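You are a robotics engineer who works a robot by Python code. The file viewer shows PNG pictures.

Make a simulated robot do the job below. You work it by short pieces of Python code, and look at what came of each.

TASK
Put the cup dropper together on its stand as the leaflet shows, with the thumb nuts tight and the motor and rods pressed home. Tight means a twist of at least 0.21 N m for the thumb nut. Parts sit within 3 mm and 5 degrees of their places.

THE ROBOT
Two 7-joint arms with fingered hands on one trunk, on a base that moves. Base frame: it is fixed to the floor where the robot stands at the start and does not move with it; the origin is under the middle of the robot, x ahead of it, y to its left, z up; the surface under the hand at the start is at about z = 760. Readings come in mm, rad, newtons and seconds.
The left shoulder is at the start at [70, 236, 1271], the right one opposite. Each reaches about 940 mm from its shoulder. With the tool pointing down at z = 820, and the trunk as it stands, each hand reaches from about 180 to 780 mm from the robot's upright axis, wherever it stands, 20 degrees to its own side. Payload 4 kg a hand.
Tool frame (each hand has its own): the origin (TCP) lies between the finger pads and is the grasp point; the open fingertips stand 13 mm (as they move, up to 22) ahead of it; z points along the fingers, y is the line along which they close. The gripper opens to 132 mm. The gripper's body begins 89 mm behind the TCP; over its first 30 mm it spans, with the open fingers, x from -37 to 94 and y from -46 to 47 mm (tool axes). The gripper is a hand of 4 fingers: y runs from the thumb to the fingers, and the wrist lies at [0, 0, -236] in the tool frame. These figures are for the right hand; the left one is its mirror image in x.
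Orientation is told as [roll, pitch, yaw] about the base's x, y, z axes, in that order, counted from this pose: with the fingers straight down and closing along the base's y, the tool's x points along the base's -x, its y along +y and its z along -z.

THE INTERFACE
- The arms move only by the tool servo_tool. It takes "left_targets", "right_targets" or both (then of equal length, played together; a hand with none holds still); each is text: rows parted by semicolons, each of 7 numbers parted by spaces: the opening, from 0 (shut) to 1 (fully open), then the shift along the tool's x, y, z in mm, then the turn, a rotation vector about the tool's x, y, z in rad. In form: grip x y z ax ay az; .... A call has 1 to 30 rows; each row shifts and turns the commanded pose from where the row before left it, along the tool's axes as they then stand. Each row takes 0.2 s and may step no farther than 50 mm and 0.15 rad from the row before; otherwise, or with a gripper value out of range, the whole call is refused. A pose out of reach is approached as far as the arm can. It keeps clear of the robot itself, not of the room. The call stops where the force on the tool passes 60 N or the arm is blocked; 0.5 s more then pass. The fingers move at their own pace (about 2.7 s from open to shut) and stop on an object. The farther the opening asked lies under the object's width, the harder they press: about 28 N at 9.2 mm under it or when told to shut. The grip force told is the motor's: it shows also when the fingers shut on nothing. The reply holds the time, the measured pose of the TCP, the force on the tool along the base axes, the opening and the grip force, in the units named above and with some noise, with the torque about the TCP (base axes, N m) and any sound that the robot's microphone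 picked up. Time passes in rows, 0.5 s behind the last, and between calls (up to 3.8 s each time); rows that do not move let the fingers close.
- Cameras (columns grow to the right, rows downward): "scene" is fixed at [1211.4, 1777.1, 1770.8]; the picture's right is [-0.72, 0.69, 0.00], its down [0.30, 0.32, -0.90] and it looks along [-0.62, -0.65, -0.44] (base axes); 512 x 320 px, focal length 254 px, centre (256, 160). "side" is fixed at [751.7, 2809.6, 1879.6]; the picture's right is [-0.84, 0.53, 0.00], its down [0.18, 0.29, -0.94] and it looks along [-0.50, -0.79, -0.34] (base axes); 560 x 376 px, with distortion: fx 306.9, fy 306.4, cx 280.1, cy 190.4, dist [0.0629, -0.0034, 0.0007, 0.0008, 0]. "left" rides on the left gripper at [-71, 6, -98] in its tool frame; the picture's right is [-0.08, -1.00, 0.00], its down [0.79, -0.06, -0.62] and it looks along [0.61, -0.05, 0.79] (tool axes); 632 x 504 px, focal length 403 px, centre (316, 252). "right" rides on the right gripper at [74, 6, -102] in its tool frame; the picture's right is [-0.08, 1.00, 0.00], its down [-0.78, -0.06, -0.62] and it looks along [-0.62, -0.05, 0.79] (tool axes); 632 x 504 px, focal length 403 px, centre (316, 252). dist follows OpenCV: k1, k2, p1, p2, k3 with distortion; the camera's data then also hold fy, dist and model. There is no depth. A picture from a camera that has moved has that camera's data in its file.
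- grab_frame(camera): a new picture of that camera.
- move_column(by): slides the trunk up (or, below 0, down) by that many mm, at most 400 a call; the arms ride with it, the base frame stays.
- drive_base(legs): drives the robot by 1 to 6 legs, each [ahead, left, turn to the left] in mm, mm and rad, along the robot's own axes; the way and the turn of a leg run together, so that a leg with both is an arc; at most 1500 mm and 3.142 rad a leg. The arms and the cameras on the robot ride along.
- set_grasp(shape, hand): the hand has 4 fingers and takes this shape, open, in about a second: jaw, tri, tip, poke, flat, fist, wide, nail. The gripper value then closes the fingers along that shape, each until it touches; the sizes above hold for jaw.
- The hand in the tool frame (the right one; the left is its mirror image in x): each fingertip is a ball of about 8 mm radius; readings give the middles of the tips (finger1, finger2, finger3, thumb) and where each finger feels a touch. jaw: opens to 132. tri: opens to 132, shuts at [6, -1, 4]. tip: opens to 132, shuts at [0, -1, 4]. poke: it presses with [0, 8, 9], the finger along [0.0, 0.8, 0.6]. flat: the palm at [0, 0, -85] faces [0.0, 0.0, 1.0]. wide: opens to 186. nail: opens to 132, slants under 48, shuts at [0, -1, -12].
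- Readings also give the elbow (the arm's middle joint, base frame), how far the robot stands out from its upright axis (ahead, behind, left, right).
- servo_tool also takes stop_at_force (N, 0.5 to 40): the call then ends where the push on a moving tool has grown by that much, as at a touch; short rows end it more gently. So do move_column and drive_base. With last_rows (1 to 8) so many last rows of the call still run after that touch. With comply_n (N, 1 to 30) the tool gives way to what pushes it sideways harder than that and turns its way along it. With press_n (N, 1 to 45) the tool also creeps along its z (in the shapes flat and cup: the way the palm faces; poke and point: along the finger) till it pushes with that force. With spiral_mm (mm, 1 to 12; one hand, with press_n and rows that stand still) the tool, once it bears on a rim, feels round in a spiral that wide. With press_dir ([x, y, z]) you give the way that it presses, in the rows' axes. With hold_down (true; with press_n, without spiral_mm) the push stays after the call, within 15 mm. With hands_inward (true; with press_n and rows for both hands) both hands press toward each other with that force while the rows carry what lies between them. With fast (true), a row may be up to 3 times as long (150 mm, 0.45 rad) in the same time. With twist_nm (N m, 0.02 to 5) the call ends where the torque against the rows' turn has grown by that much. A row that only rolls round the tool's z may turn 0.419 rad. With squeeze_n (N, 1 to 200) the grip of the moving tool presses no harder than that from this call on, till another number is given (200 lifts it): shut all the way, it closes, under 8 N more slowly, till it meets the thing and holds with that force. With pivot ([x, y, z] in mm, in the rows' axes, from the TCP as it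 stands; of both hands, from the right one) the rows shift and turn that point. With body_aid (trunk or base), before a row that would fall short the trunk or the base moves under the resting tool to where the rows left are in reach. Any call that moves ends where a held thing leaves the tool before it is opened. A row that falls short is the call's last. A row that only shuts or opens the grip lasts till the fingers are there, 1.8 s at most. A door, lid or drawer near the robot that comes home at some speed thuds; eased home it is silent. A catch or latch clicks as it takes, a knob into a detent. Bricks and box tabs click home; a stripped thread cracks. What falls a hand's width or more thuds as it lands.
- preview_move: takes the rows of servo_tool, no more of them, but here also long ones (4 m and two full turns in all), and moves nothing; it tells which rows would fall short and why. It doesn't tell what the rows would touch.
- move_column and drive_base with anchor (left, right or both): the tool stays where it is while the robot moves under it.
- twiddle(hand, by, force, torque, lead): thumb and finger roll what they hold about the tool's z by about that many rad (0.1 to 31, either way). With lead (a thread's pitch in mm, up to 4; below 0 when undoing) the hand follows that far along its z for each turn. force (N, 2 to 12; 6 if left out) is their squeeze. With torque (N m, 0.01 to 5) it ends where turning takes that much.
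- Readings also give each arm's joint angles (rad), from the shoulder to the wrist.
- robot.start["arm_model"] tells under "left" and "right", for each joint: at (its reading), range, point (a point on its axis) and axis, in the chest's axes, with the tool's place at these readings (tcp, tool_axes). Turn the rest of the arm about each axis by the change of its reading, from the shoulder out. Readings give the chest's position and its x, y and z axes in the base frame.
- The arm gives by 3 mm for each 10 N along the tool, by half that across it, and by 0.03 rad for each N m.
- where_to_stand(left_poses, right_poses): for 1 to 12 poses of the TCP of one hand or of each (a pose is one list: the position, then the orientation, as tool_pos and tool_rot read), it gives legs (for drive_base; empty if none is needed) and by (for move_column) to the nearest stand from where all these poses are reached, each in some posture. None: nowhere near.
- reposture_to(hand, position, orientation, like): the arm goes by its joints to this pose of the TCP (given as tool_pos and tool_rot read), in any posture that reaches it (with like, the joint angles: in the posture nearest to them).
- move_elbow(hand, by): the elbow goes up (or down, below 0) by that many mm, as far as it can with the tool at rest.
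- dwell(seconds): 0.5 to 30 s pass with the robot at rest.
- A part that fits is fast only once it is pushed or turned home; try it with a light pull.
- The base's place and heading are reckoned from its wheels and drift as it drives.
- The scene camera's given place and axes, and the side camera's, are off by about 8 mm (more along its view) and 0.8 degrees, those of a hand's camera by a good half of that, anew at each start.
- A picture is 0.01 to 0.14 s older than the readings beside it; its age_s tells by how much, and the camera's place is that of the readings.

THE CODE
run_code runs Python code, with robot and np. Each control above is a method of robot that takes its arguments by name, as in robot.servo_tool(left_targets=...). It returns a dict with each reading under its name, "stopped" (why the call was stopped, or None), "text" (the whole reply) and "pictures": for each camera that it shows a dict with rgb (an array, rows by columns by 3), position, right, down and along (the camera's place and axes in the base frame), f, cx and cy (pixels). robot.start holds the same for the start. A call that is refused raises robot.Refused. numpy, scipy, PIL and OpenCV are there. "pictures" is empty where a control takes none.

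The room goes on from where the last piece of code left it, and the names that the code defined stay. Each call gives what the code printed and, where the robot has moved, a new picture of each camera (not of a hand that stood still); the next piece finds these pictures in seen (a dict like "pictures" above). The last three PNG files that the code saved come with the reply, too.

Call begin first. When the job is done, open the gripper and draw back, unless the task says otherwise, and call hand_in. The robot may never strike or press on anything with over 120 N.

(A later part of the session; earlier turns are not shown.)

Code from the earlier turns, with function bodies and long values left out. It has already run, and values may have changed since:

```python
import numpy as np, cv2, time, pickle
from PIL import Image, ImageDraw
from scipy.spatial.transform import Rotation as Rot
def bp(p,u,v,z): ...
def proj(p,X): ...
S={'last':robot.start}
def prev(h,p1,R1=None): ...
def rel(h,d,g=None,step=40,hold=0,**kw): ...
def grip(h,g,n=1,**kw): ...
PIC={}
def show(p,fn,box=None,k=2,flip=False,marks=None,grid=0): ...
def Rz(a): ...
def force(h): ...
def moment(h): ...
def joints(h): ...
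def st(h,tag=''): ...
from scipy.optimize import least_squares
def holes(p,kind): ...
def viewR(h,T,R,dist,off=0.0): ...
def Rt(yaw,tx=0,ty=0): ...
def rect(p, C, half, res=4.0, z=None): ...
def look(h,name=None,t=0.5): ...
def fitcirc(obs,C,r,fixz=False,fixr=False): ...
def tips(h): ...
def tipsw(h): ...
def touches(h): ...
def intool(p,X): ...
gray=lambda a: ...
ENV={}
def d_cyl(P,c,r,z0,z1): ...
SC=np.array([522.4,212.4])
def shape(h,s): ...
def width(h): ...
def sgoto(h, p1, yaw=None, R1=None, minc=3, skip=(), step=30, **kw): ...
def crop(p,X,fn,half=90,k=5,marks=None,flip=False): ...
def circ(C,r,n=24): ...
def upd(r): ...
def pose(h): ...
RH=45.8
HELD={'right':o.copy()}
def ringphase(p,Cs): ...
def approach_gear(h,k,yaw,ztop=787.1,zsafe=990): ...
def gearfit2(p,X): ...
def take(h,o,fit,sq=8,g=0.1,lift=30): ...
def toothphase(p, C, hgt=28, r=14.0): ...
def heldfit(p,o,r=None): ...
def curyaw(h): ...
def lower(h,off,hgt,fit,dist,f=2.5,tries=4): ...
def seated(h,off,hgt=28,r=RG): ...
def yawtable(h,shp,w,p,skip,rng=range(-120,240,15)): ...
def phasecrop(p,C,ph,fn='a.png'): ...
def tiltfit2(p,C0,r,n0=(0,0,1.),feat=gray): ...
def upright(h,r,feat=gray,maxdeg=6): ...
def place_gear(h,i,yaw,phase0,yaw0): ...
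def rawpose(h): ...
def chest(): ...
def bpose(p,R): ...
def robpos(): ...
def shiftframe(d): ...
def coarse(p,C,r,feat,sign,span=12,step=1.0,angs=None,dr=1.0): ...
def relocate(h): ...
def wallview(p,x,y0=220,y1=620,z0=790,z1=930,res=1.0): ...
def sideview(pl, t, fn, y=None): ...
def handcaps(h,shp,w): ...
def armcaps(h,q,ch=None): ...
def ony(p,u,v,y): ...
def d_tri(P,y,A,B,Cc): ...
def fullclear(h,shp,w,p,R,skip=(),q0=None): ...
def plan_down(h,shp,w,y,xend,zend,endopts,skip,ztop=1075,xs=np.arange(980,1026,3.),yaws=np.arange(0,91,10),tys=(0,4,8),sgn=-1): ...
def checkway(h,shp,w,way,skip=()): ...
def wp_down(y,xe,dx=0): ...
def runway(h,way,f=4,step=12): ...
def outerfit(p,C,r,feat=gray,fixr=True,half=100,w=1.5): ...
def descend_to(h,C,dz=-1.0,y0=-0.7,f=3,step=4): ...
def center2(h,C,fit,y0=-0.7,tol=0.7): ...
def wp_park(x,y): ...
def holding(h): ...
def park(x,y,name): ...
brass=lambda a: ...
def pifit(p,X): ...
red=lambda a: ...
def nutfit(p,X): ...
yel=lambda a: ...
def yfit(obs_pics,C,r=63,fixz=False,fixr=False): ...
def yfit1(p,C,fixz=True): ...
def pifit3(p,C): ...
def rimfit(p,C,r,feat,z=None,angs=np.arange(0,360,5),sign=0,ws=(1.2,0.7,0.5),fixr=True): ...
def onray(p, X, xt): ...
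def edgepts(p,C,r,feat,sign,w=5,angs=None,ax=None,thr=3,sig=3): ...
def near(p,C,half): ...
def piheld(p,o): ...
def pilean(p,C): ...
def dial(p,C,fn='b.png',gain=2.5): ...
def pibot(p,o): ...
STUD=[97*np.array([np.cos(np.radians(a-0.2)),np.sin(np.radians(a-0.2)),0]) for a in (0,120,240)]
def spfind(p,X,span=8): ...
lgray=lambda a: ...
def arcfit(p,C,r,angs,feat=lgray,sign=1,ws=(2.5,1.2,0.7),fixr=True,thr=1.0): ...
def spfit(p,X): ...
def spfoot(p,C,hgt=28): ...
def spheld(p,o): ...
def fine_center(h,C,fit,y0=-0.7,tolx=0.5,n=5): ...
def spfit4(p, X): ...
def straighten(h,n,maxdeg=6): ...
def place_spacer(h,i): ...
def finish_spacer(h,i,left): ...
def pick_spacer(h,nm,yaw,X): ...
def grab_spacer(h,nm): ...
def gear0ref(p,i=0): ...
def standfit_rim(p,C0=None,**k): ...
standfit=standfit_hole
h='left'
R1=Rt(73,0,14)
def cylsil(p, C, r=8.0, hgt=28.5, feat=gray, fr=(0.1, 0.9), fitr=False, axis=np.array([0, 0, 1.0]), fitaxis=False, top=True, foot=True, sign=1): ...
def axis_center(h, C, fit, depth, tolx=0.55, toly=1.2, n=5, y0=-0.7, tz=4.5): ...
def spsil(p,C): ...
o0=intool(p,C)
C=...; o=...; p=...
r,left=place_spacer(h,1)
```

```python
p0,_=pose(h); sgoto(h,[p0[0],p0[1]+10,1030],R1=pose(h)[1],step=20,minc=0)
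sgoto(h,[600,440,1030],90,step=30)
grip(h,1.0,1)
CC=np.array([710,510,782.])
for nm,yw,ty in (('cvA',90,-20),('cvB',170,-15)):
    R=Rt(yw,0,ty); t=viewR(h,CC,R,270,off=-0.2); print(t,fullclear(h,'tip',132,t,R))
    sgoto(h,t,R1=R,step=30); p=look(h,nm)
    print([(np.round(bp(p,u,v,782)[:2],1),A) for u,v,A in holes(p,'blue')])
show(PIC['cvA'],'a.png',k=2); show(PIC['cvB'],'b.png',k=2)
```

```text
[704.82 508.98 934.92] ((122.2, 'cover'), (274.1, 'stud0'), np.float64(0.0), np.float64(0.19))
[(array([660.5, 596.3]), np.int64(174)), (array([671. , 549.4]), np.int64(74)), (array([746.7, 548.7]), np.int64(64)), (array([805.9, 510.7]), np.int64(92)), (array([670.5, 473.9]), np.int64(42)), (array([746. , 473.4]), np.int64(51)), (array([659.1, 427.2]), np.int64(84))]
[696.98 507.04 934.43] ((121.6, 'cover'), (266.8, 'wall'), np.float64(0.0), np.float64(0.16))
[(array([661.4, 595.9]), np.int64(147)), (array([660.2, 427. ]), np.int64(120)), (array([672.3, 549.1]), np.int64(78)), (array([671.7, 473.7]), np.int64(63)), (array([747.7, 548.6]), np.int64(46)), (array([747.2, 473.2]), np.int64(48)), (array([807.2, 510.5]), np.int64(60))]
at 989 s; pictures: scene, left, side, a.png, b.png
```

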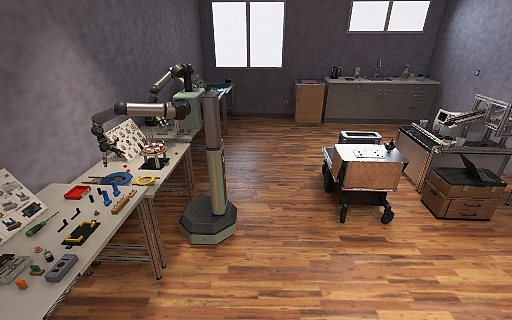

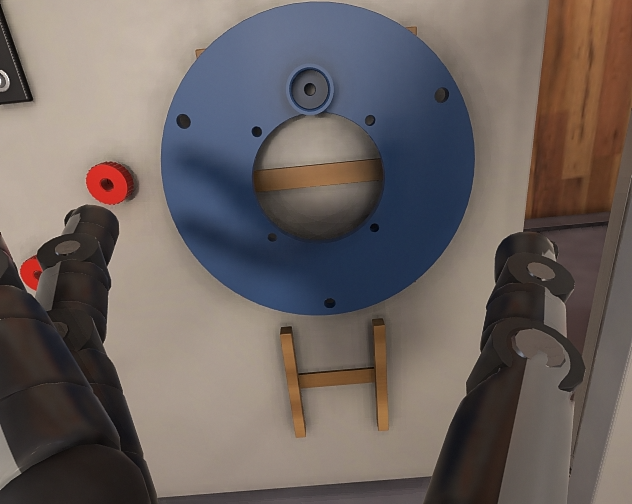

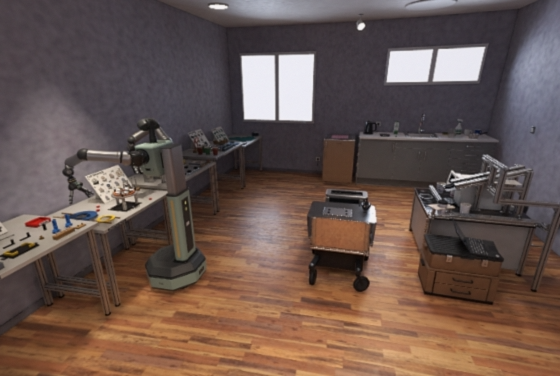

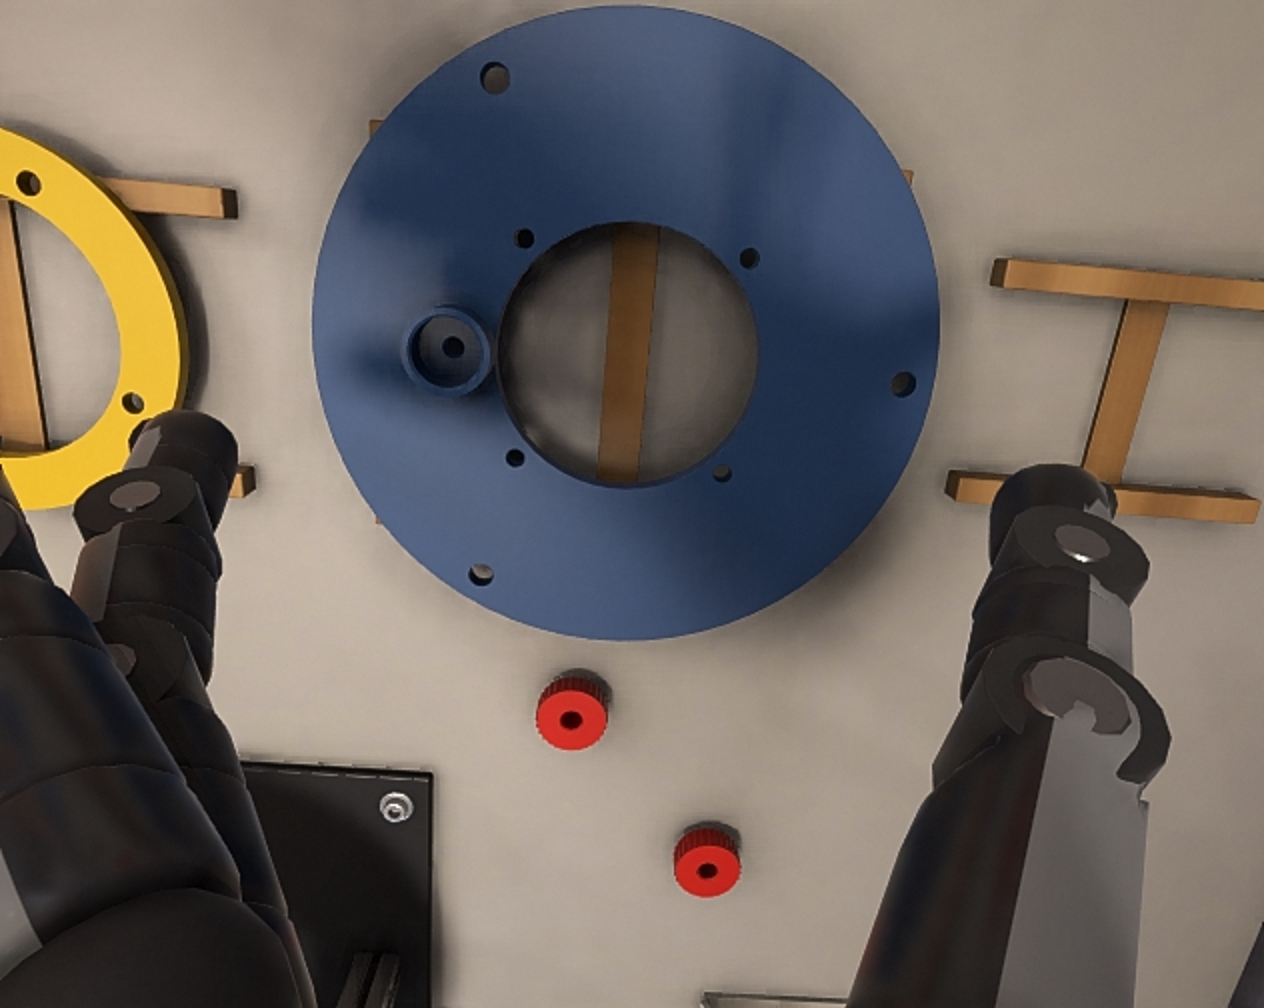

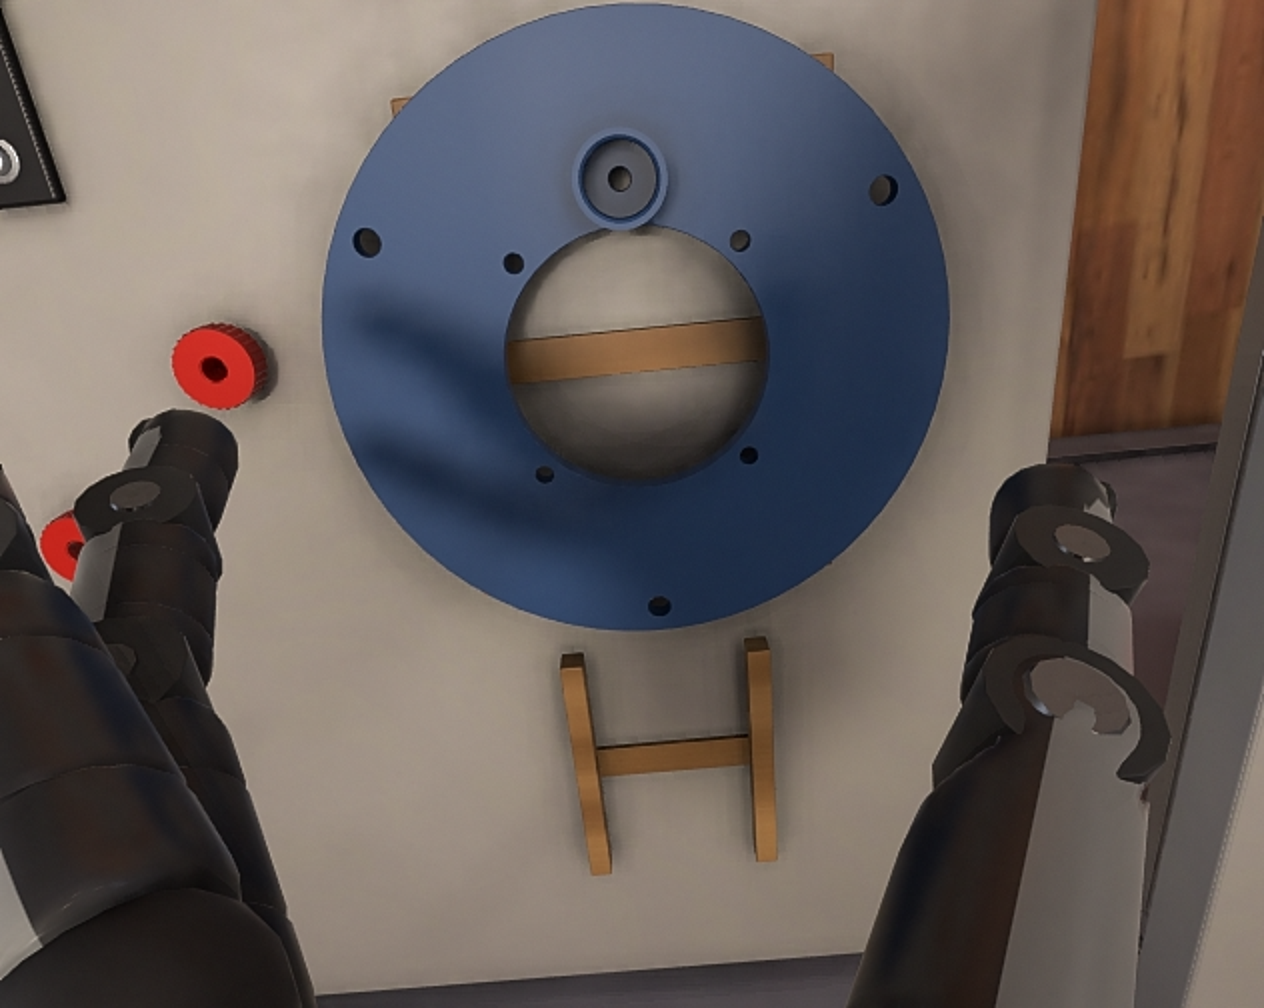

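```python
blue=lambda a:100*(a[...,2]-a[...,0])/(a.mean(-1)+20)
for nm in ('cvA','cvB'):
    p=PIC[nm]; C=np.array([709,511.2,782.])
    o=arcfit(p,C,107,np.arange(0,360,3),feat=blue,sign=-1,ws=(4,1.5,1),fixr=False); print(nm,'outer',o)
    i=arcfit(p,C,45,near(p,C,80),feat=blue,sign=1,ws=(4,1.5,1),fixr=False); print('  inner near',i)
    for (u,v,A) in holes(p,'blue'):
        X=bp(p,u,v,782); rr0=4.8 if np.hypot(*(X-C)[:2])>80 else 3.4
        f_=arcfit(p,X,rr0,np.arange(0,360,10),feat=gray,sign=1,ws=(1.2,0.8),fixr=False); d=f_[0]-o[0]; print('   ',f_,'r %.2f a %.2f'%(np.hypot(*d[:2]),np.degrees(np.arctan2(d[1],d[0]))))
Image.fromarray(rect(PIC['cvA'],np.array([709,511.2,772]),130,res=4)).save('a.png')
crop(PIC['cvA'],[709,466,778],'b.png',half=50,k=8,marks=np.array([[709,466.2,z] for z in (782,780,778,776,774,772)]))
crop(PIC['cvB'],[649,511,790],'c.png',half=40,k=10)
```

```text
cvA outer (array([708.67, 511.27, 782.  ]), 107, 9.9, 0)
  inner near (array([708.63, 510.44, 782.  ]), 45, 9.9, 4)
    (array([660.39, 596.37, 782.  ]), np.float64(4.710921097561915), np.float64(0.06399661795828004), 36) r 97.84 a 119.57
    (array([671.39, 549.28, 782.  ]), np.float64(3.066442523460794), np.float64(0.08593771618837165), 30) r 53.23 a 134.44
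    (array([746.87, 548.77, 782.  ]), np.float64(3.4191030339012936), np.float64(0.04295703742394208), 35) r 53.53 a 44.46
    (array([806.59, 510.42, 782.  ]), np.float64(4.546745422336665), np.float64(0.09044480125628862), 35) r 97.92 a -0.50
    (array([670.5, 473.6, 782. ]), np.float64(3.3485145331487938), np.float64(0.06468895771062777), 36) r 53.63 a -135.37
    (array([746.03, 473.37, 782.  ]), np.float64(3.6050878460004587), np.float64(0.08626082957892245), 36) r 53.23 a -45.41
    (array([659.1, 426.9, 782. ]), np.float64(4.695069248053204), np.float64(0.11630166319159407), 36) r 97.85 a -120.43
cvB outer (array([709.68, 511.1 , 782.  ]), 107, 9.9, 0)
  inner near (array([709.3 , 511.29, 782.  ]), np.float64(45.58028393614456), np.float64(0.10913380950402995), 41)
    (array([661.51, 596.21, 782.  ]), np.float64(4.6934264216687405), np.float64(0.07627501301871042), 36) r 97.79 a 119.51
    (array([660.34, 426.71, 782.  ]), np.float64(4.650617165429481), np.float64(0.058491264408369936), 36) r 97.75 a -120.31
    (array([672.37, 549.15, 782.  ]), np.float64(3.5044019626863214), np.float64(0.0614150211367237), 36) r 53.29 a 134.43
    (array([671.82, 473.6 , 782.  ]), np.float64(3.4337920100619597), np.float64(0.053591955899502164), 36) r 53.28 a -135.27
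    (array([748.05, 548.71, 782.  ]), np.float64(3.3614472463067346), np.float64(0.06192730245834288), 36) r 53.73 a 44.42
    (array([747.48, 473.09, 782.  ]), np.float64(3.406639795162956), np.float64(0.06777373847559542), 36) r 53.60 a -45.15
    (array([807.88, 510.38, 782.  ]), np.float64(4.54124835959754), np.float64(0.09568578842743625), 36) r 98.21 a -0.42
at 989 s; pictures: a.png, b.png, c.png
```

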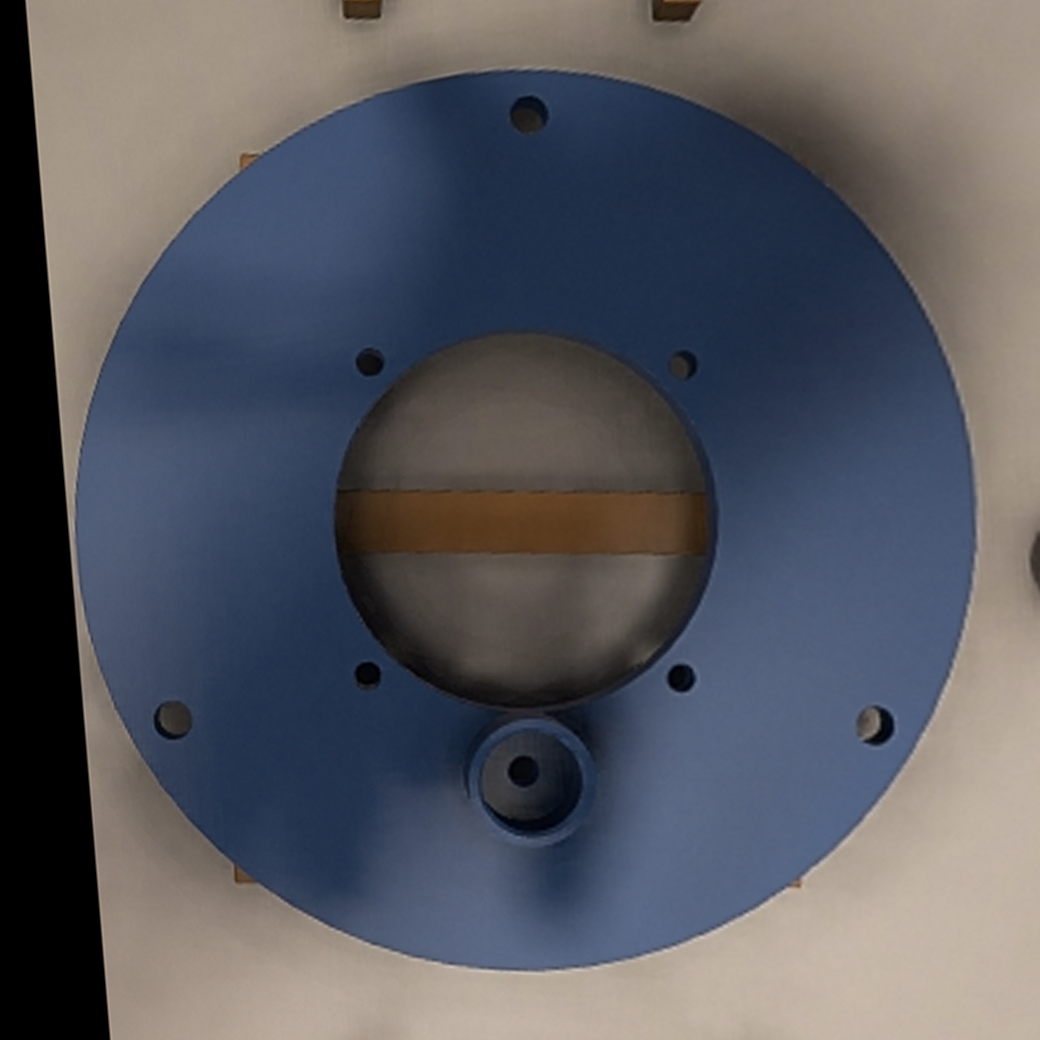

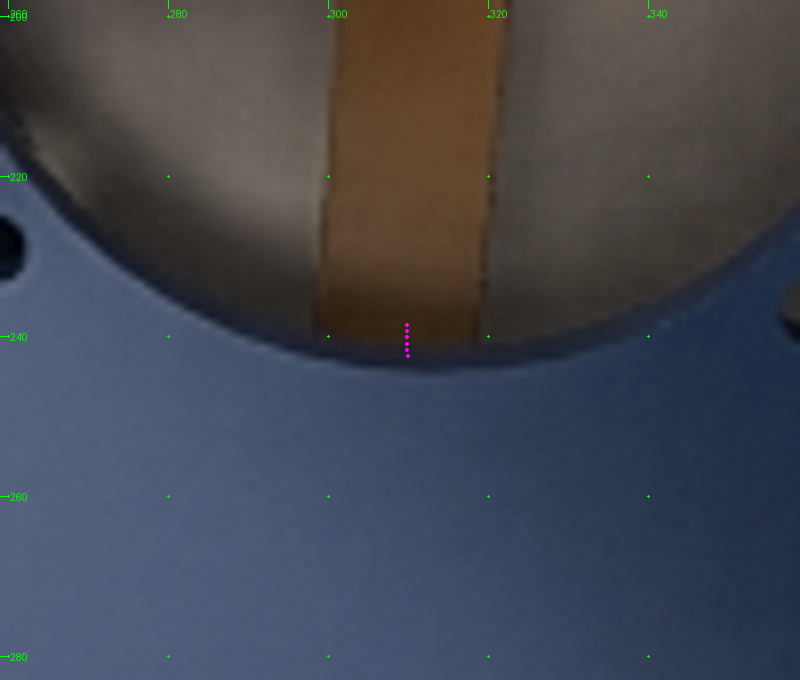

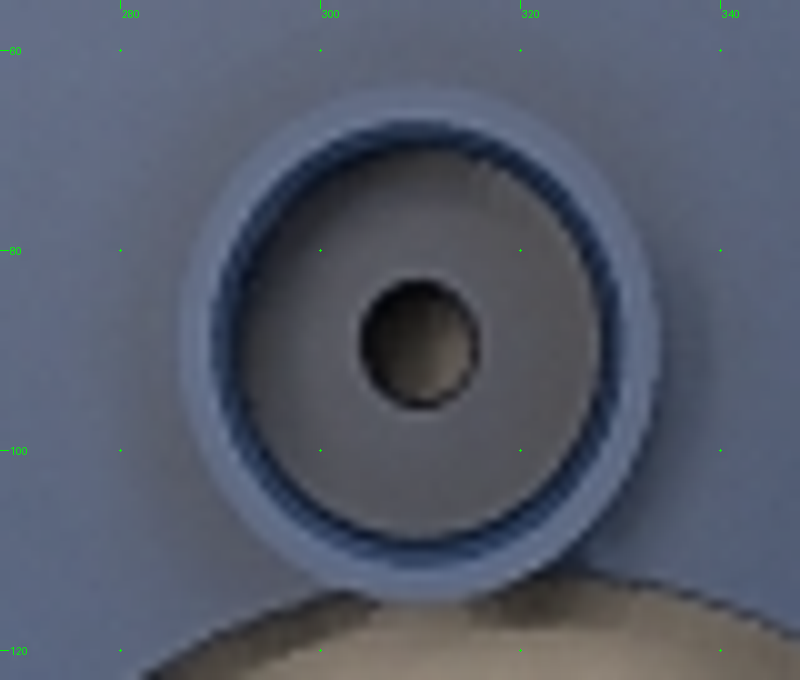

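```python
def arcfit(p,C,r,angs,feat=lgray,sign=1,ws=(2.5,1.2,0.7),fixr=True,thr=1.0,fixz=True):
    C=np.array(C,float)
    for w in ws:
        uv,a=edgepts(p,C,r,feat,sign,w=w,thr=thr,angs=angs)
        if len(uv)<5: return C,r,9.9,len(uv)
        C,r,e=fitcirc([(p,uv)],C,r,fixz=fixz,fixr=fixr)
    return C,r,e,len(uv)
for nm in ('cvA','cvB'):
    p=PIC[nm]; C=np.array([709,511.2,782.])
    print(nm,arcfit(p,C,108,np.arange(0,360,3),feat=blue,sign=-1,ws=(4,1.5,1),fixr=False),arcfit(p,C,46,near(p,C,60),feat=blue,sign=1,ws=(3,1.5,1),fixr=False))
ENV['cover']=(d_cyl,(709,511.2),109,760,783); ENV['boss']=(d_cyl,(649,511.5),15,760,797); ENV['yellow']=(d_cyl,(489,505.5),66,760,779)
sgoto(h,[660,510,900],90,step=25)
shape(h,'jaw'); grip(h,80/132,1)
sgoto(h,[709-77,511.7,815],90,step=15,skip=('boss',))
p=look(h,'cvC'); print(tips(h),width(h)); show(p,'a.png',k=2,marks=proj(p,np.vstack([circ([709,511.2,782],108.5,48),circ([709,511.2,782],46,24)])))
```

```text
cvA (array([708.65, 511.29, 782.  ]), np.float64(108.61779465922399), np.float64(0.07492471230625597), 120) (array([708.71, 510.05, 782.  ]), np.float64(46.91260256654484), np.float64(0.10568060234229648), 31)
cvB (array([709.76, 511.1 , 782.  ]), np.float64(108.60902551115694), np.float64(0.07291897312380513), 117) (array([709.48, 511.37, 782.  ]), np.float64(45.73375101728641), np.float64(0.07147616458362904), 28)
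[[-23.6  48.6   5.2]
 [ -0.2  48.    5.1]
 [ 23.4  47.7   5. ]
 [  0.4 -49.9   3.6]] 79.8
at 997 s; pictures: scene, left, side, a.png
```

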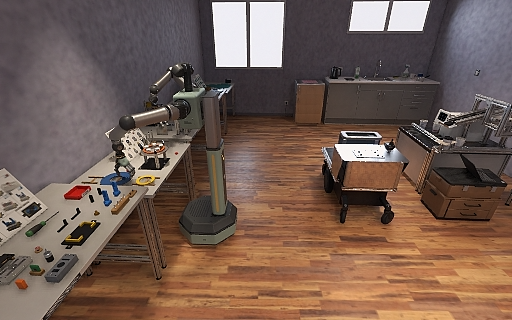

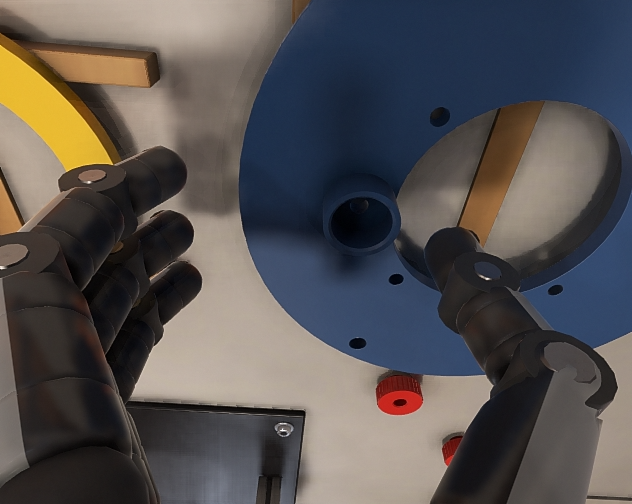

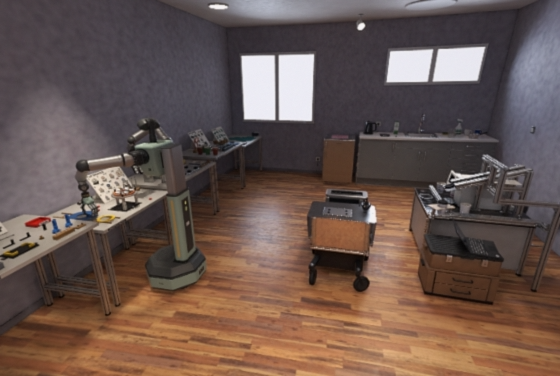

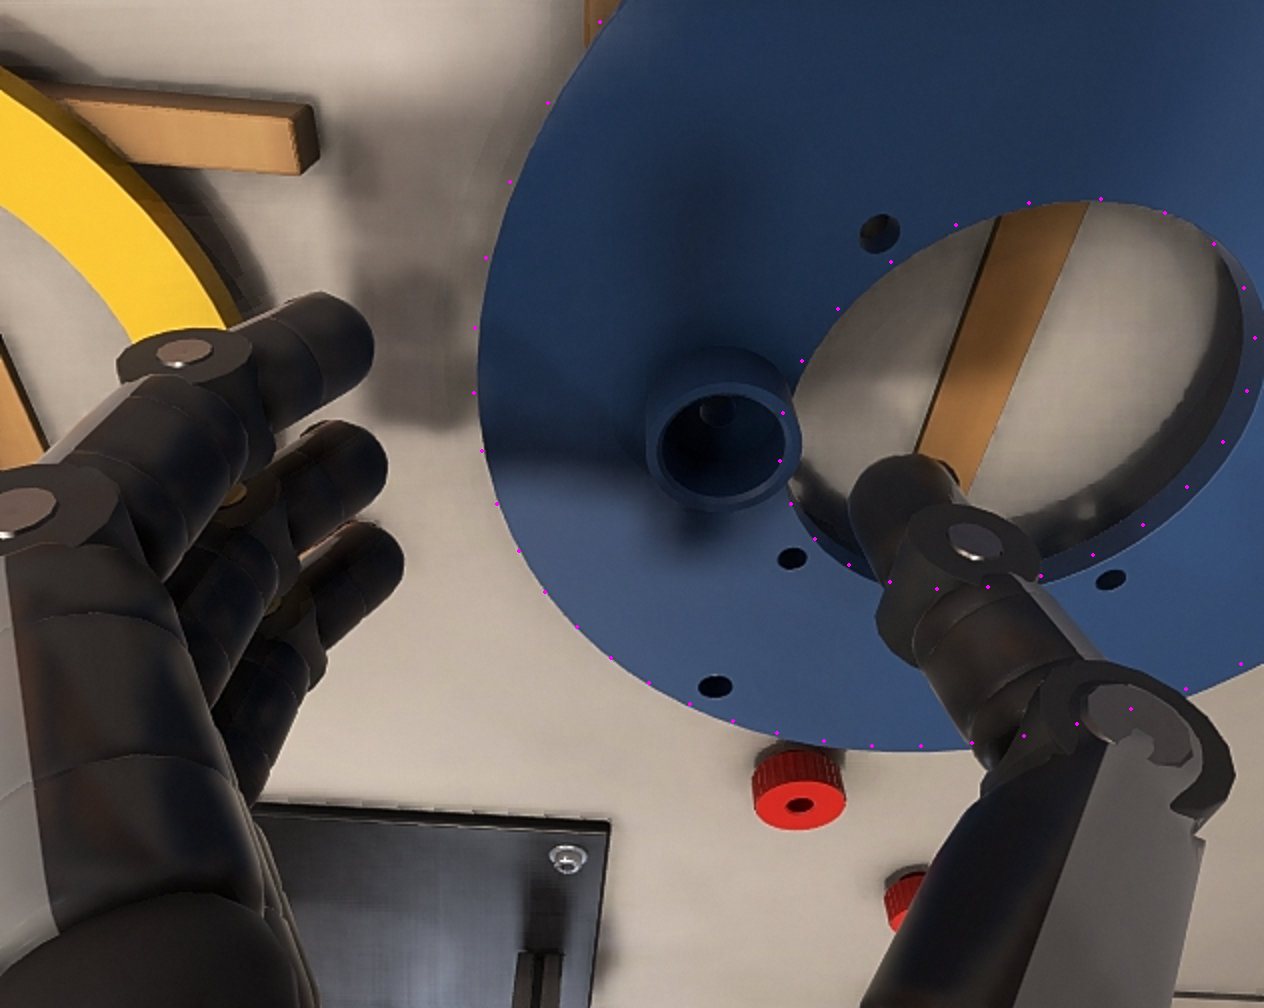

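```python
CV=dict(RO=107.7,RI=45.5,T=8.0)
BOLT=[97*np.array([np.cos(a),np.sin(a),0]) for a in np.radians([0,120,240])]
RODH=[53.03*np.array([np.cos(a),np.sin(a),0]) for a in np.radians([45,135,225,315])]
def cvframe(x): return x[:3],Rot.from_rotvec([x[3],x[4],0]).as_matrix()@Rz(x[5])
def planeuv(p,uv,C,Rm):
    d=p['along']+((uv[:,:1]-p['cx'])/p['f'])*p['right']+((uv[:,1:]-p['cy'])/p['f'])*p['down']; n=Rm[:,2]
    return (p['position']+d*(((C-p['position'])@n)/(d@n))[:,None]-C)@Rm
def cvfit(p,x0,level=False,ws=(4,1.5,0.9),dims=False,verbose=False):
    x=np.array(x0,float); isblue=blue(p['rgb'].astype(float))>22
    for w in ws:
        C,Rm=cvframe(x); cam=Rm.T@(p['position']-C); ax=(Rm[:,0],Rm[:,1]); obs=[]
        a=np.arange(0,360,2.); nr=np.c_[np.cos(np.radians(a)),np.sin(np.radians(a))]
        def inblue(c,r,aa):
            uv=proj(p,c+r*(np.cos(np.radians(aa))[:,None]*ax[0]+np.sin(np.radians(aa))[:,None]*ax[1])).astype(int)
            return isblue[uv[:,1].clip(0,503),uv[:,0].clip(0,631)]
        facing=nr@cam[:2]
        for r,sg,dz,m in ((CV['RO'],-1,0,facing<CV['RO']-3),(CV['RO'],-1,-CV['T'],facing>CV['RO']+15),(CV['RI'],1,0,facing>CV['RI']+3),(CV['RI'],1,-CV['T'],facing<CV['RI']-15)):
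            if m.sum()<3: continue
            c=C+Rm[:,2]*dz; aa=a[m]; aa=aa[inblue(c,r+sg*(w+1.5),aa)&~inblue(c,r-sg*(w+1.5),aa)]
            if len(aa)<3: continue
            uv,_=edgepts(p,c,r,blue,sg,w=w,angs=aa,ax=ax,thr=4)
            if len(uv): obs.append((uv,np.array([0,0,dz]),r,1.0,'O' if sg<0 else 'I'))
        for Hh,r in [(b,4.65) for b in BOLT]+[(b,3.4) for b in RODH]:
            c=C+Rm@Hh; aa=np.arange(0,360,12.)
            if inblue(c,r+3.0,aa).mean()<0.85: continue
            if w>2: continue
            uv,_=edgepts(p,c,r,gray,1,w=w,angs=aa,ax=ax,thr=3)
            if len(uv)>15: obs.append((uv,Hh,r,1.0,'h'))
        def f(x):
            C,Rm=cvframe(x)
            return np.concatenate([(np.linalg.norm(planeuv(p,uv,C+Rm@c,Rm)[:,:2],axis=1)-r)*wt for uv,c,r,wt,k in obs]+[np.array([x[3],x[4]])*(3000 if level else 1),[(x[5]-x0[5])*1.0]])
        s=least_squares(lambda x:np.r_[np.arcsinh(f(x)[:-3]/0.2)*0.2,f(x)[-3:]],x,x_scale=[1,1,1,.01,.01,.01]); x=s.x
    if verbose:
        C,Rm=cvframe(x)
        for uv,c,r,wt,k in obs: print('   ',k,c.round(1),len(uv),np.median(np.linalg.norm(planeuv(p,uv,C+Rm@c,Rm)[:,:2],axis=1)).round(2))
    return x,round(float(np.median(np.abs(s.fun))),2),''.join(o[4] for o in obs),sum(len(o[0]) for o in obs)
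def cvp(r): x=r[0]; return 'C %s tilt %s ang %.2f  %s'%(x[:3].round(2),np.degrees(x[3:5]).round(2),np.degrees(x[5]),r[1:])
x0=np.array([709,511.2,783,0,0,-0.007])
for nm in ('cvA','cvB','cvC'):
    r=cvfit(PIC[nm],x0,verbose=True); print(nm,cvp(r))
p=PIC['cvC']; C,Rm=cvframe(r[0]); P_=C+Rm@[CV['RI']*np.cos(-0.6),CV['RI']*np.sin(-0.6),0]
crop(p,P_,'a.png',half=45,k=9,marks=np.array([P_-[0,0,z] for z in range(0,14,2)]))
```

```text
O [0 0 0] 180 107.67
    I [ 0.  0. -8.] 48 46.24
    h [97.  0.  0.] 30 4.52
    h [-48.5  84.    0. ] 30 4.66
    h [-48.5 -84.    0. ] 30 4.63
    h [37.5 37.5  0. ] 29 3.4
    h [-37.5  37.5   0. ] 23 3.18
    h [-37.5 -37.5   0. ] 30 3.34
    h [ 37.5 -37.5   0. ] 30 3.5
cvA C [708.64 511.54 784.47] tilt [0.12 0.05] ang -0.45  (0.09, 'OIhhhhhhh', 430)
    O [0 0 0] 176 107.66
    I [0 0 0] 35 45.68
    I [ 0.  0. -8.] 87 46.09
    h [97.  0.  0.] 30 4.56
    h [-48.5  84.    0. ] 30 4.63
    h [-48.5 -84.    0. ] 30 4.64
    h [37.5 37.5  0. ] 30 3.32
    h [-37.5  37.5   0. ] 30 3.48
    h [-37.5 -37.5   0. ] 30 3.4
    h [ 37.5 -37.5   0. ] 30 3.37
cvB C [709.31 511.14 784.47] tilt [-0.03  0.05] ang -0.41  (0.1, 'OIIhhhhhhh', 508)
    O [0 0 0] 58 107.59
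    I [0 0 0] 55 45.79
    I [ 0.  0. -8.] 62 45.6
    h [-48.5 -84.    0. ] 30 4.44
    h [-37.5  37.5   0. ] 30 3.39
    h [-37.5 -37.5   0. ] 30 3.28
    h [ 37.5 -37.5   0. ] 29 3.31
cvC C [709.33 512.   785.13] tilt [ 0.1 -0.5] ang -0.34  (0.19, 'OIIhhhh', 294)
at 997 s; pictures: a.png
```

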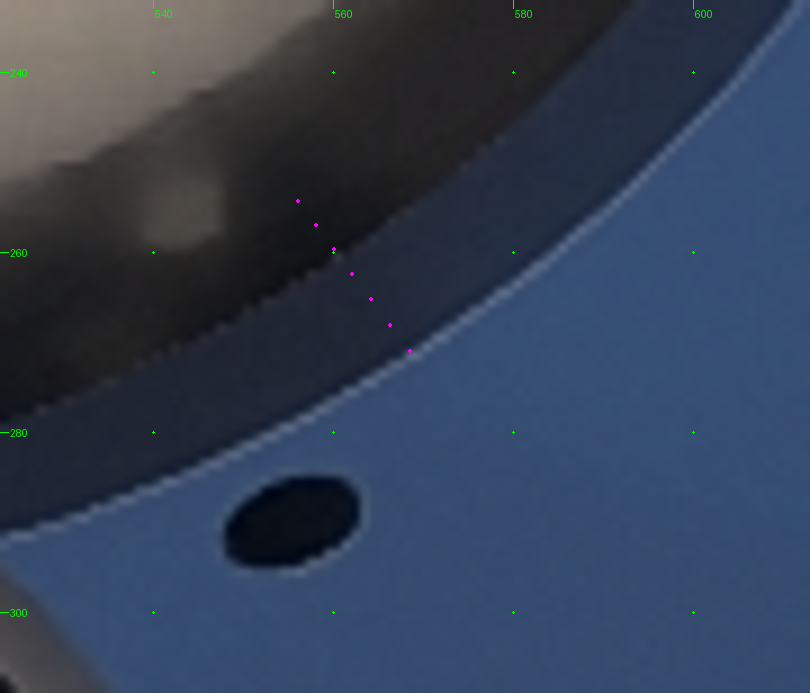

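```python
CV['RI']=45.85
x=r[0].copy()
t,R=pose(h); tgt=np.array([709.3-76.8-0.9,511.9+0.55,783.8])
rel(h,[*(tgt-t)[:2],0],hold=1); r_=rel(h,[0,0,tgt[2]-t[2]],step=4,stop_at_force=3); st(h)
p=look(h); r=cvfit(p,x,level=True); print(cvp(r)); print('tips',(tipsw(h)-r[0][:3]).round(1))
F0=force(h);M0=moment(h)
show(p,'a.png',k=2)
```

```text
l t 1000.0 p [632.1 513.3 783.7] rpy(deg) [ 0.  -0.2 89.8] F [ 0.2 -0.1 -0.3] M [-0.01 -0.04 -0.03] w 79.8 ff 0.0 stop None
C [708.24 510.67 783.57] tilt [-0. -0.] ang -0.46  (0.13, 'OIIhhh', 223)
tips [[-124.7   26.4   -5. ]
 [-124.2    3.    -4.9]
 [-123.9  -20.6   -4.9]
 [ -26.3    2.1   -3.4]]
at 1001 s; pictures: scene, left, side, a.png
```

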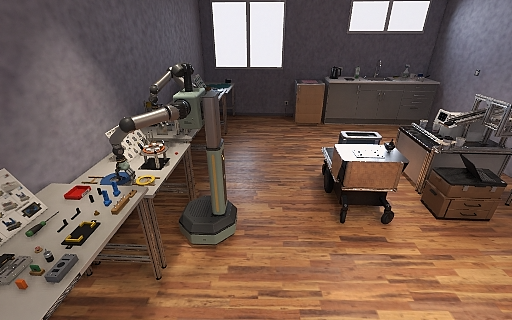

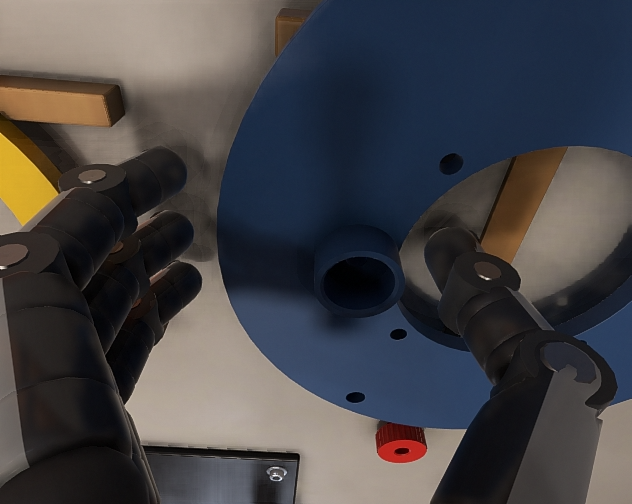

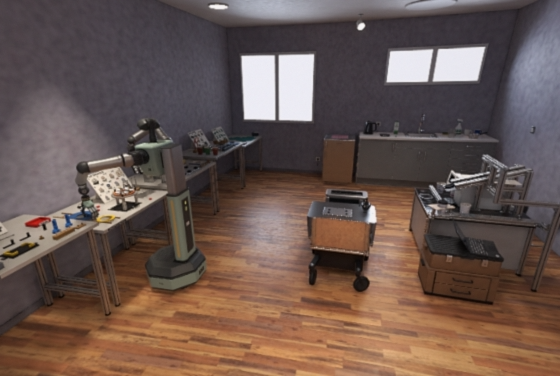

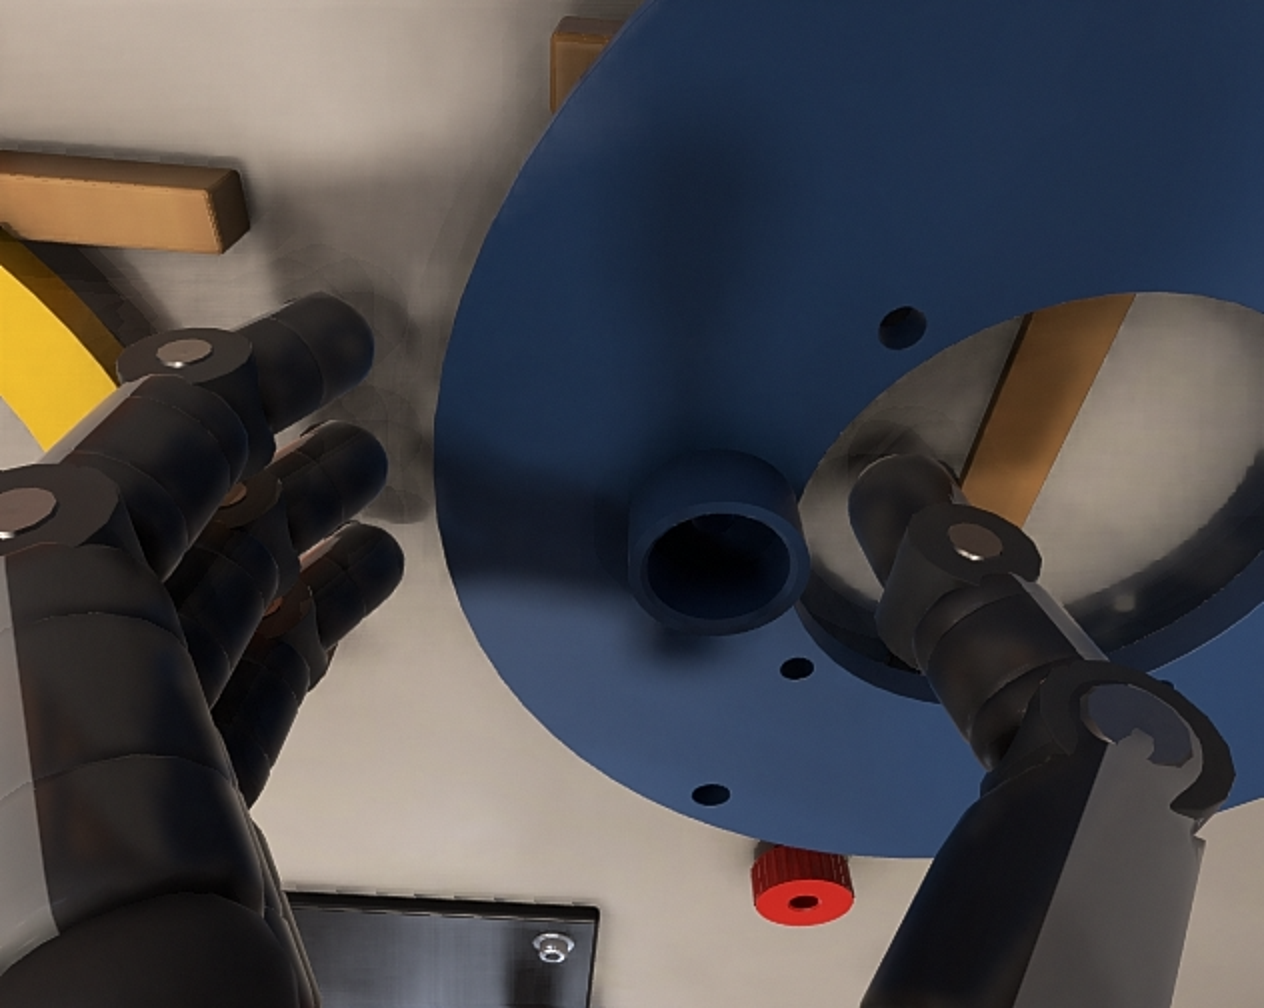

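```python
rel(h,[-1.3,-2.2,-1.4],hold=1)
grip(h,0.3,6,squeeze_n=25); st(h); print(touches(h))
def cvheld(h,x,level=False):
    p=look(h); r=cvfit(p,x,level=level,ws=(5,2.5,1.5,0.9)); t,R=p['tool']; C,Rm=cvframe(r[0]); HELD[h]=R.T@(C-t); S['cvR']=R.T@Rm
    print(cvp(r),'held',HELD[h]); print('   tips',((tipsw(h)-C)@Rm).round(1).tolist()); return p,r[0]
def cvpred(h):
    t,R=pose(h); Rm=R@S['cvR']; n=Rm[:,2]; rv=np.cross([0,0,1.],n); Rr=Rot.from_rotvec(rv).as_matrix().T@Rm
    return np.r_[t+R@HELD[h],rv[:2],np.arctan2(Rr[1,0],Rr[0,0])]
p,x=cvheld(h,r[0])
rel(h,[0,0,8],step=2,hold=3); st(h); print(touches(h))
p,x=cvheld(h,cvpred(h))
show(p,'a.png',k=2)
```

```text
l t 1003.4 p [631.4 511.5 782.4] rpy(deg) [ 0.1 -0.2 89.8] F [ 0.2  0.5 -0.2] M [-0.02  0.11 -0.03] w 53.4 ff 25.0 stop None
[[-22.4, 26.9, 4.5], [-0.4, 29.1, 5.0], [22.2, 27.5, 5.5], [0.6, -32.2, 2.8]]
C [708.97 511.46 784.8 ] tilt [-0.   -0.16] ang -0.38  (0.12, 'OIIhhh', 202) held [ -0.2  -77.56  -2.58]
   tips [[-110.2, 22.0, -7.3], [-112.5, -0.6, -7.5], [-109.0, -23.9, -6.3], [-40.3, -0.5, -5.3]]
 l t 1005.5 p [631.5 511.5 790.5] rpy(deg) [-0.1 -0.1 89.8] F [-0.9  1.  -3.7] M [0.02 0.23 0.  ] w 53.4 ff 25.1 stop None
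[[-22.1, 26.5, 4.6], [0.2, 28.7, 5.8], [21.4, 27.0, 4.5], [-0.1, -32.6, 2.0]]
C [709.24 511.63 792.27] tilt [0.1 0.2] ang -0.28  (0.11, 'OIIhhh', 202) held [ -0.3  -77.73  -1.62]
   tips [[-110.3, 22.0, -7.5], [-112.6, -0.6, -7.8], [-109.1, -23.9, -6.5], [-40.4, -0.6, -4.7]]
at 1006 s; pictures: scene, left, side, a.png
```

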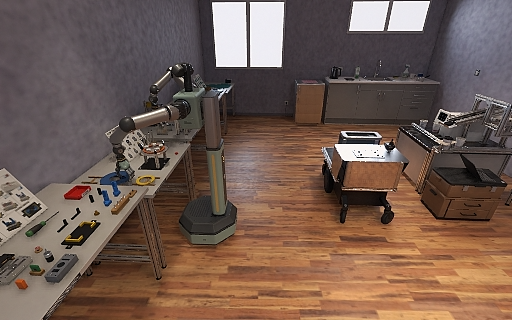

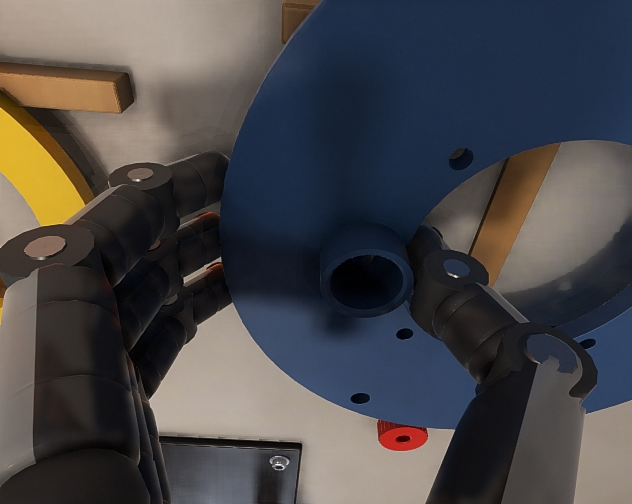

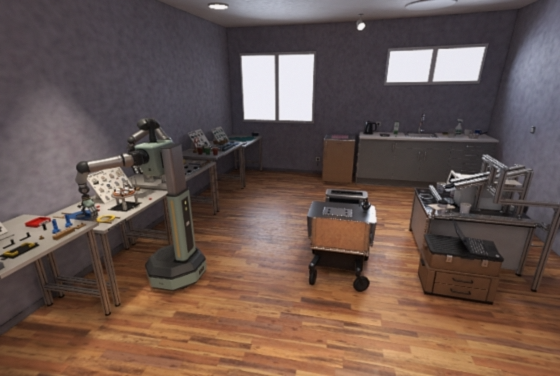

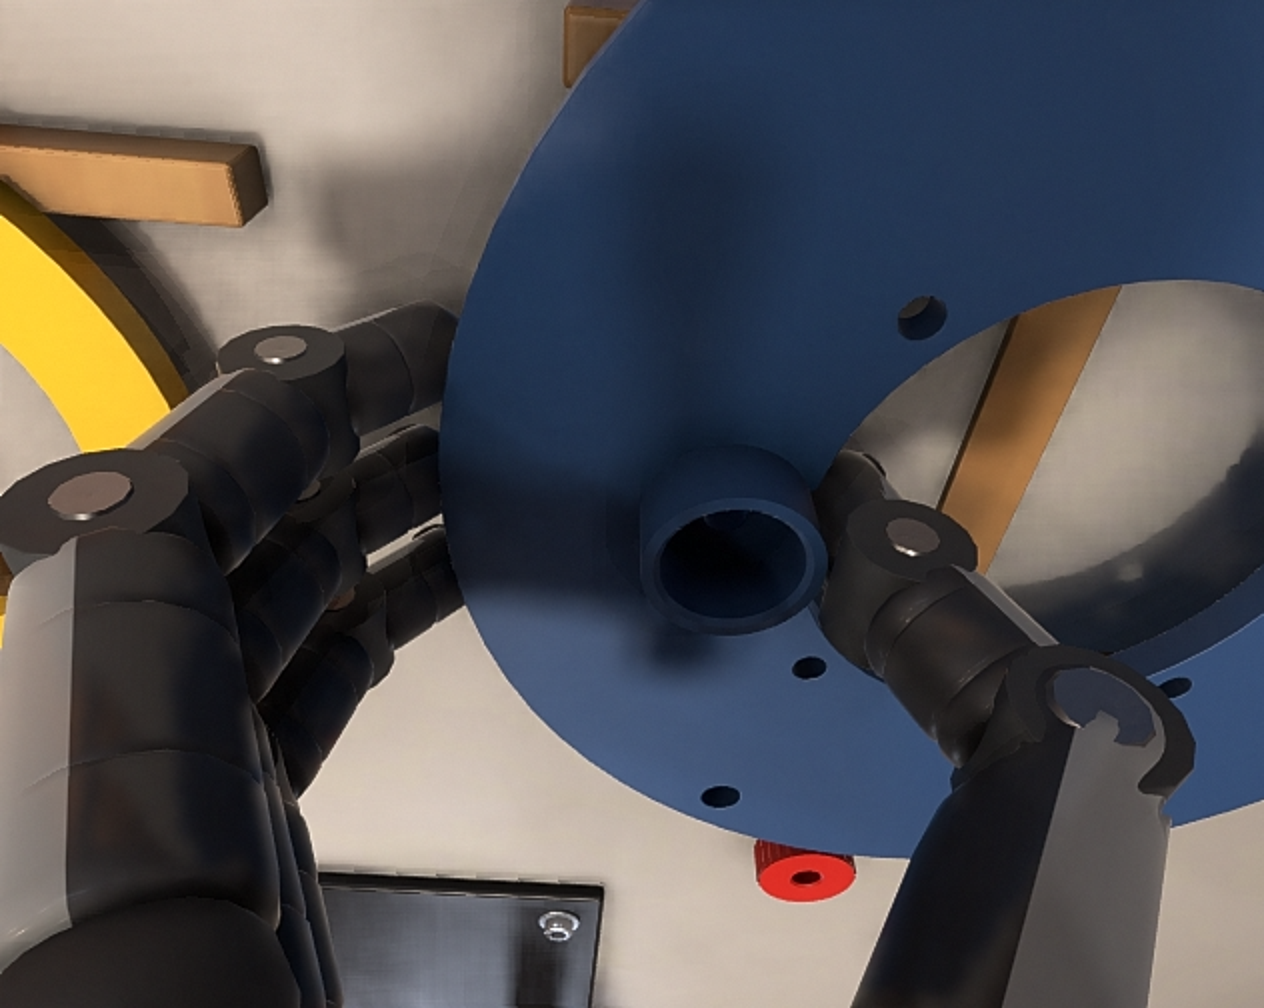

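```python
for i in range(2):
    upd(robot.dwell(seconds=6)); p,x=cvheld(h,cvpred(h)); print(force(h),touches(h))
```

```text
C [709.23 511.6  792.25] tilt [0.1 0.2] ang -0.28  (0.11, 'OIIhhh', 199) held [ -0.28 -77.72  -1.6 ]
   tips [[-110.3, 22.0, -7.5], [-112.6, -0.6, -7.7], [-109.1, -23.9, -6.5], [-40.4, -0.6, -4.7]]
[ 0.27  0.43 -2.3 ] [[-22.3, 26.4, 5.1], [-0.3, 28.9, 4.9], [21.7, 27.2, 4.4], [0.2, -32.5, 2.8]]
C [709.46 511.61 792.08] tilt [0.29 0.42] ang -0.28  (0.12, 'OIIhhh', 202) held [ -0.28 -77.96  -1.42]
   tips [[-110.5, 22.0, -7.8], [-111.6, -1.1, -7.4], [-109.3, -23.9, -6.6], [-40.6, -0.6, -4.7]]
[ 0.38 -1.05 -3.2 ] [[-21.6, 26.9, 5.0], [0.1, 29.1, 4.6], [21.9, 27.0, 5.0], [-0.8, -31.0, 1.5]]
at 1019 s; pictures: scene, side
```

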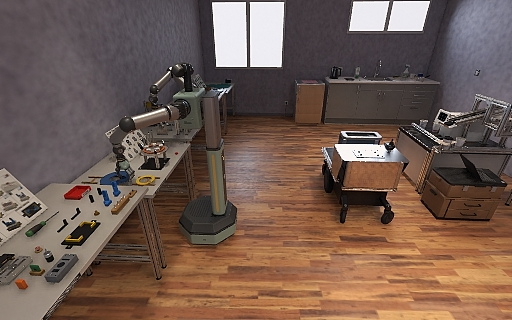

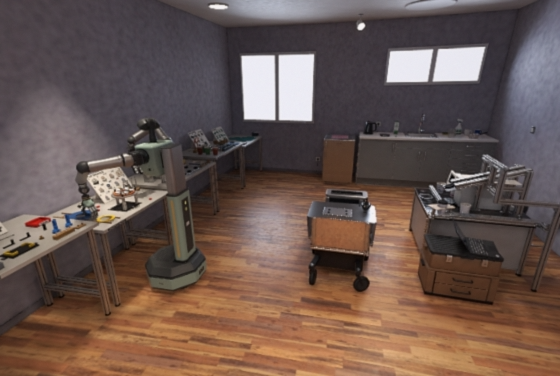

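```python
ENV.pop('cover');ENV.pop('boss')
t,R=pose(h); off=R@HELD[h]
tg=np.r_[SC-off[:2],985]
way=[(t,R),([t[0],t[1],985],R),(tg,R),(tg-[0,0,55],R)]
checkway(h,'jaw',54,way)
rel(h,[0,0,20],step=5); r=runway(h,way[1:2],f=None,step=10)
p,x=cvheld(h,cvpred(h))
print(prev(h,tg,R))
```

```text
[np.float64(631.5047783301659), np.float64(511.47353608078555), 985] (18.3, 'table') arm (343.1, 'stud1') 0.0 [ 2.08  0.96 -2.22  1.84 -1.28  0.21 -0.76] 0.18
[444.44 212.26 985.  ] (24.8, 'stud1') arm (251.0, 'stud2') 0.1 [ 2.07  0.26 -1.97  2.41 -1.05  0.14  0.51] 0.11
[444.44 212.26 930.  ] (1.7, 'pinion') arm (199.0, 'stud2') 0.0 [ 1.91  0.22 -2.05  2.35 -1.07 -0.02  0.46] 0.16
 l t 1024.4 p [631.  511.8 984.2] rpy(deg) [-0.1 -0.1 89.9] F [-0.4  0.9 -2.8] M [-0.    0.24 -0.01] w 53.4 ff 25.1 stop None
C [708.75 512.22 986.14] tilt [0.46 0.07] ang -0.22  (0.14, 'OIIhhh', 209) held [ -0.63 -77.73  -2.06]
   tips [[-110.2, 21.7, -7.8], [-111.4, -1.4, -7.3], [-109.2, -24.2, -6.5], [-40.4, -0.9, -5.1]]
every row is in reach
left fingertips at the last pose, as now bent (base frame): [[456.0, -137.0, 982.0], [438.0, -151.0, 982.0], [423.0, -169.0, 982.0], [488.0, -203.0, 984.0]]
at 1025 s; pictures: scene, left, side
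```

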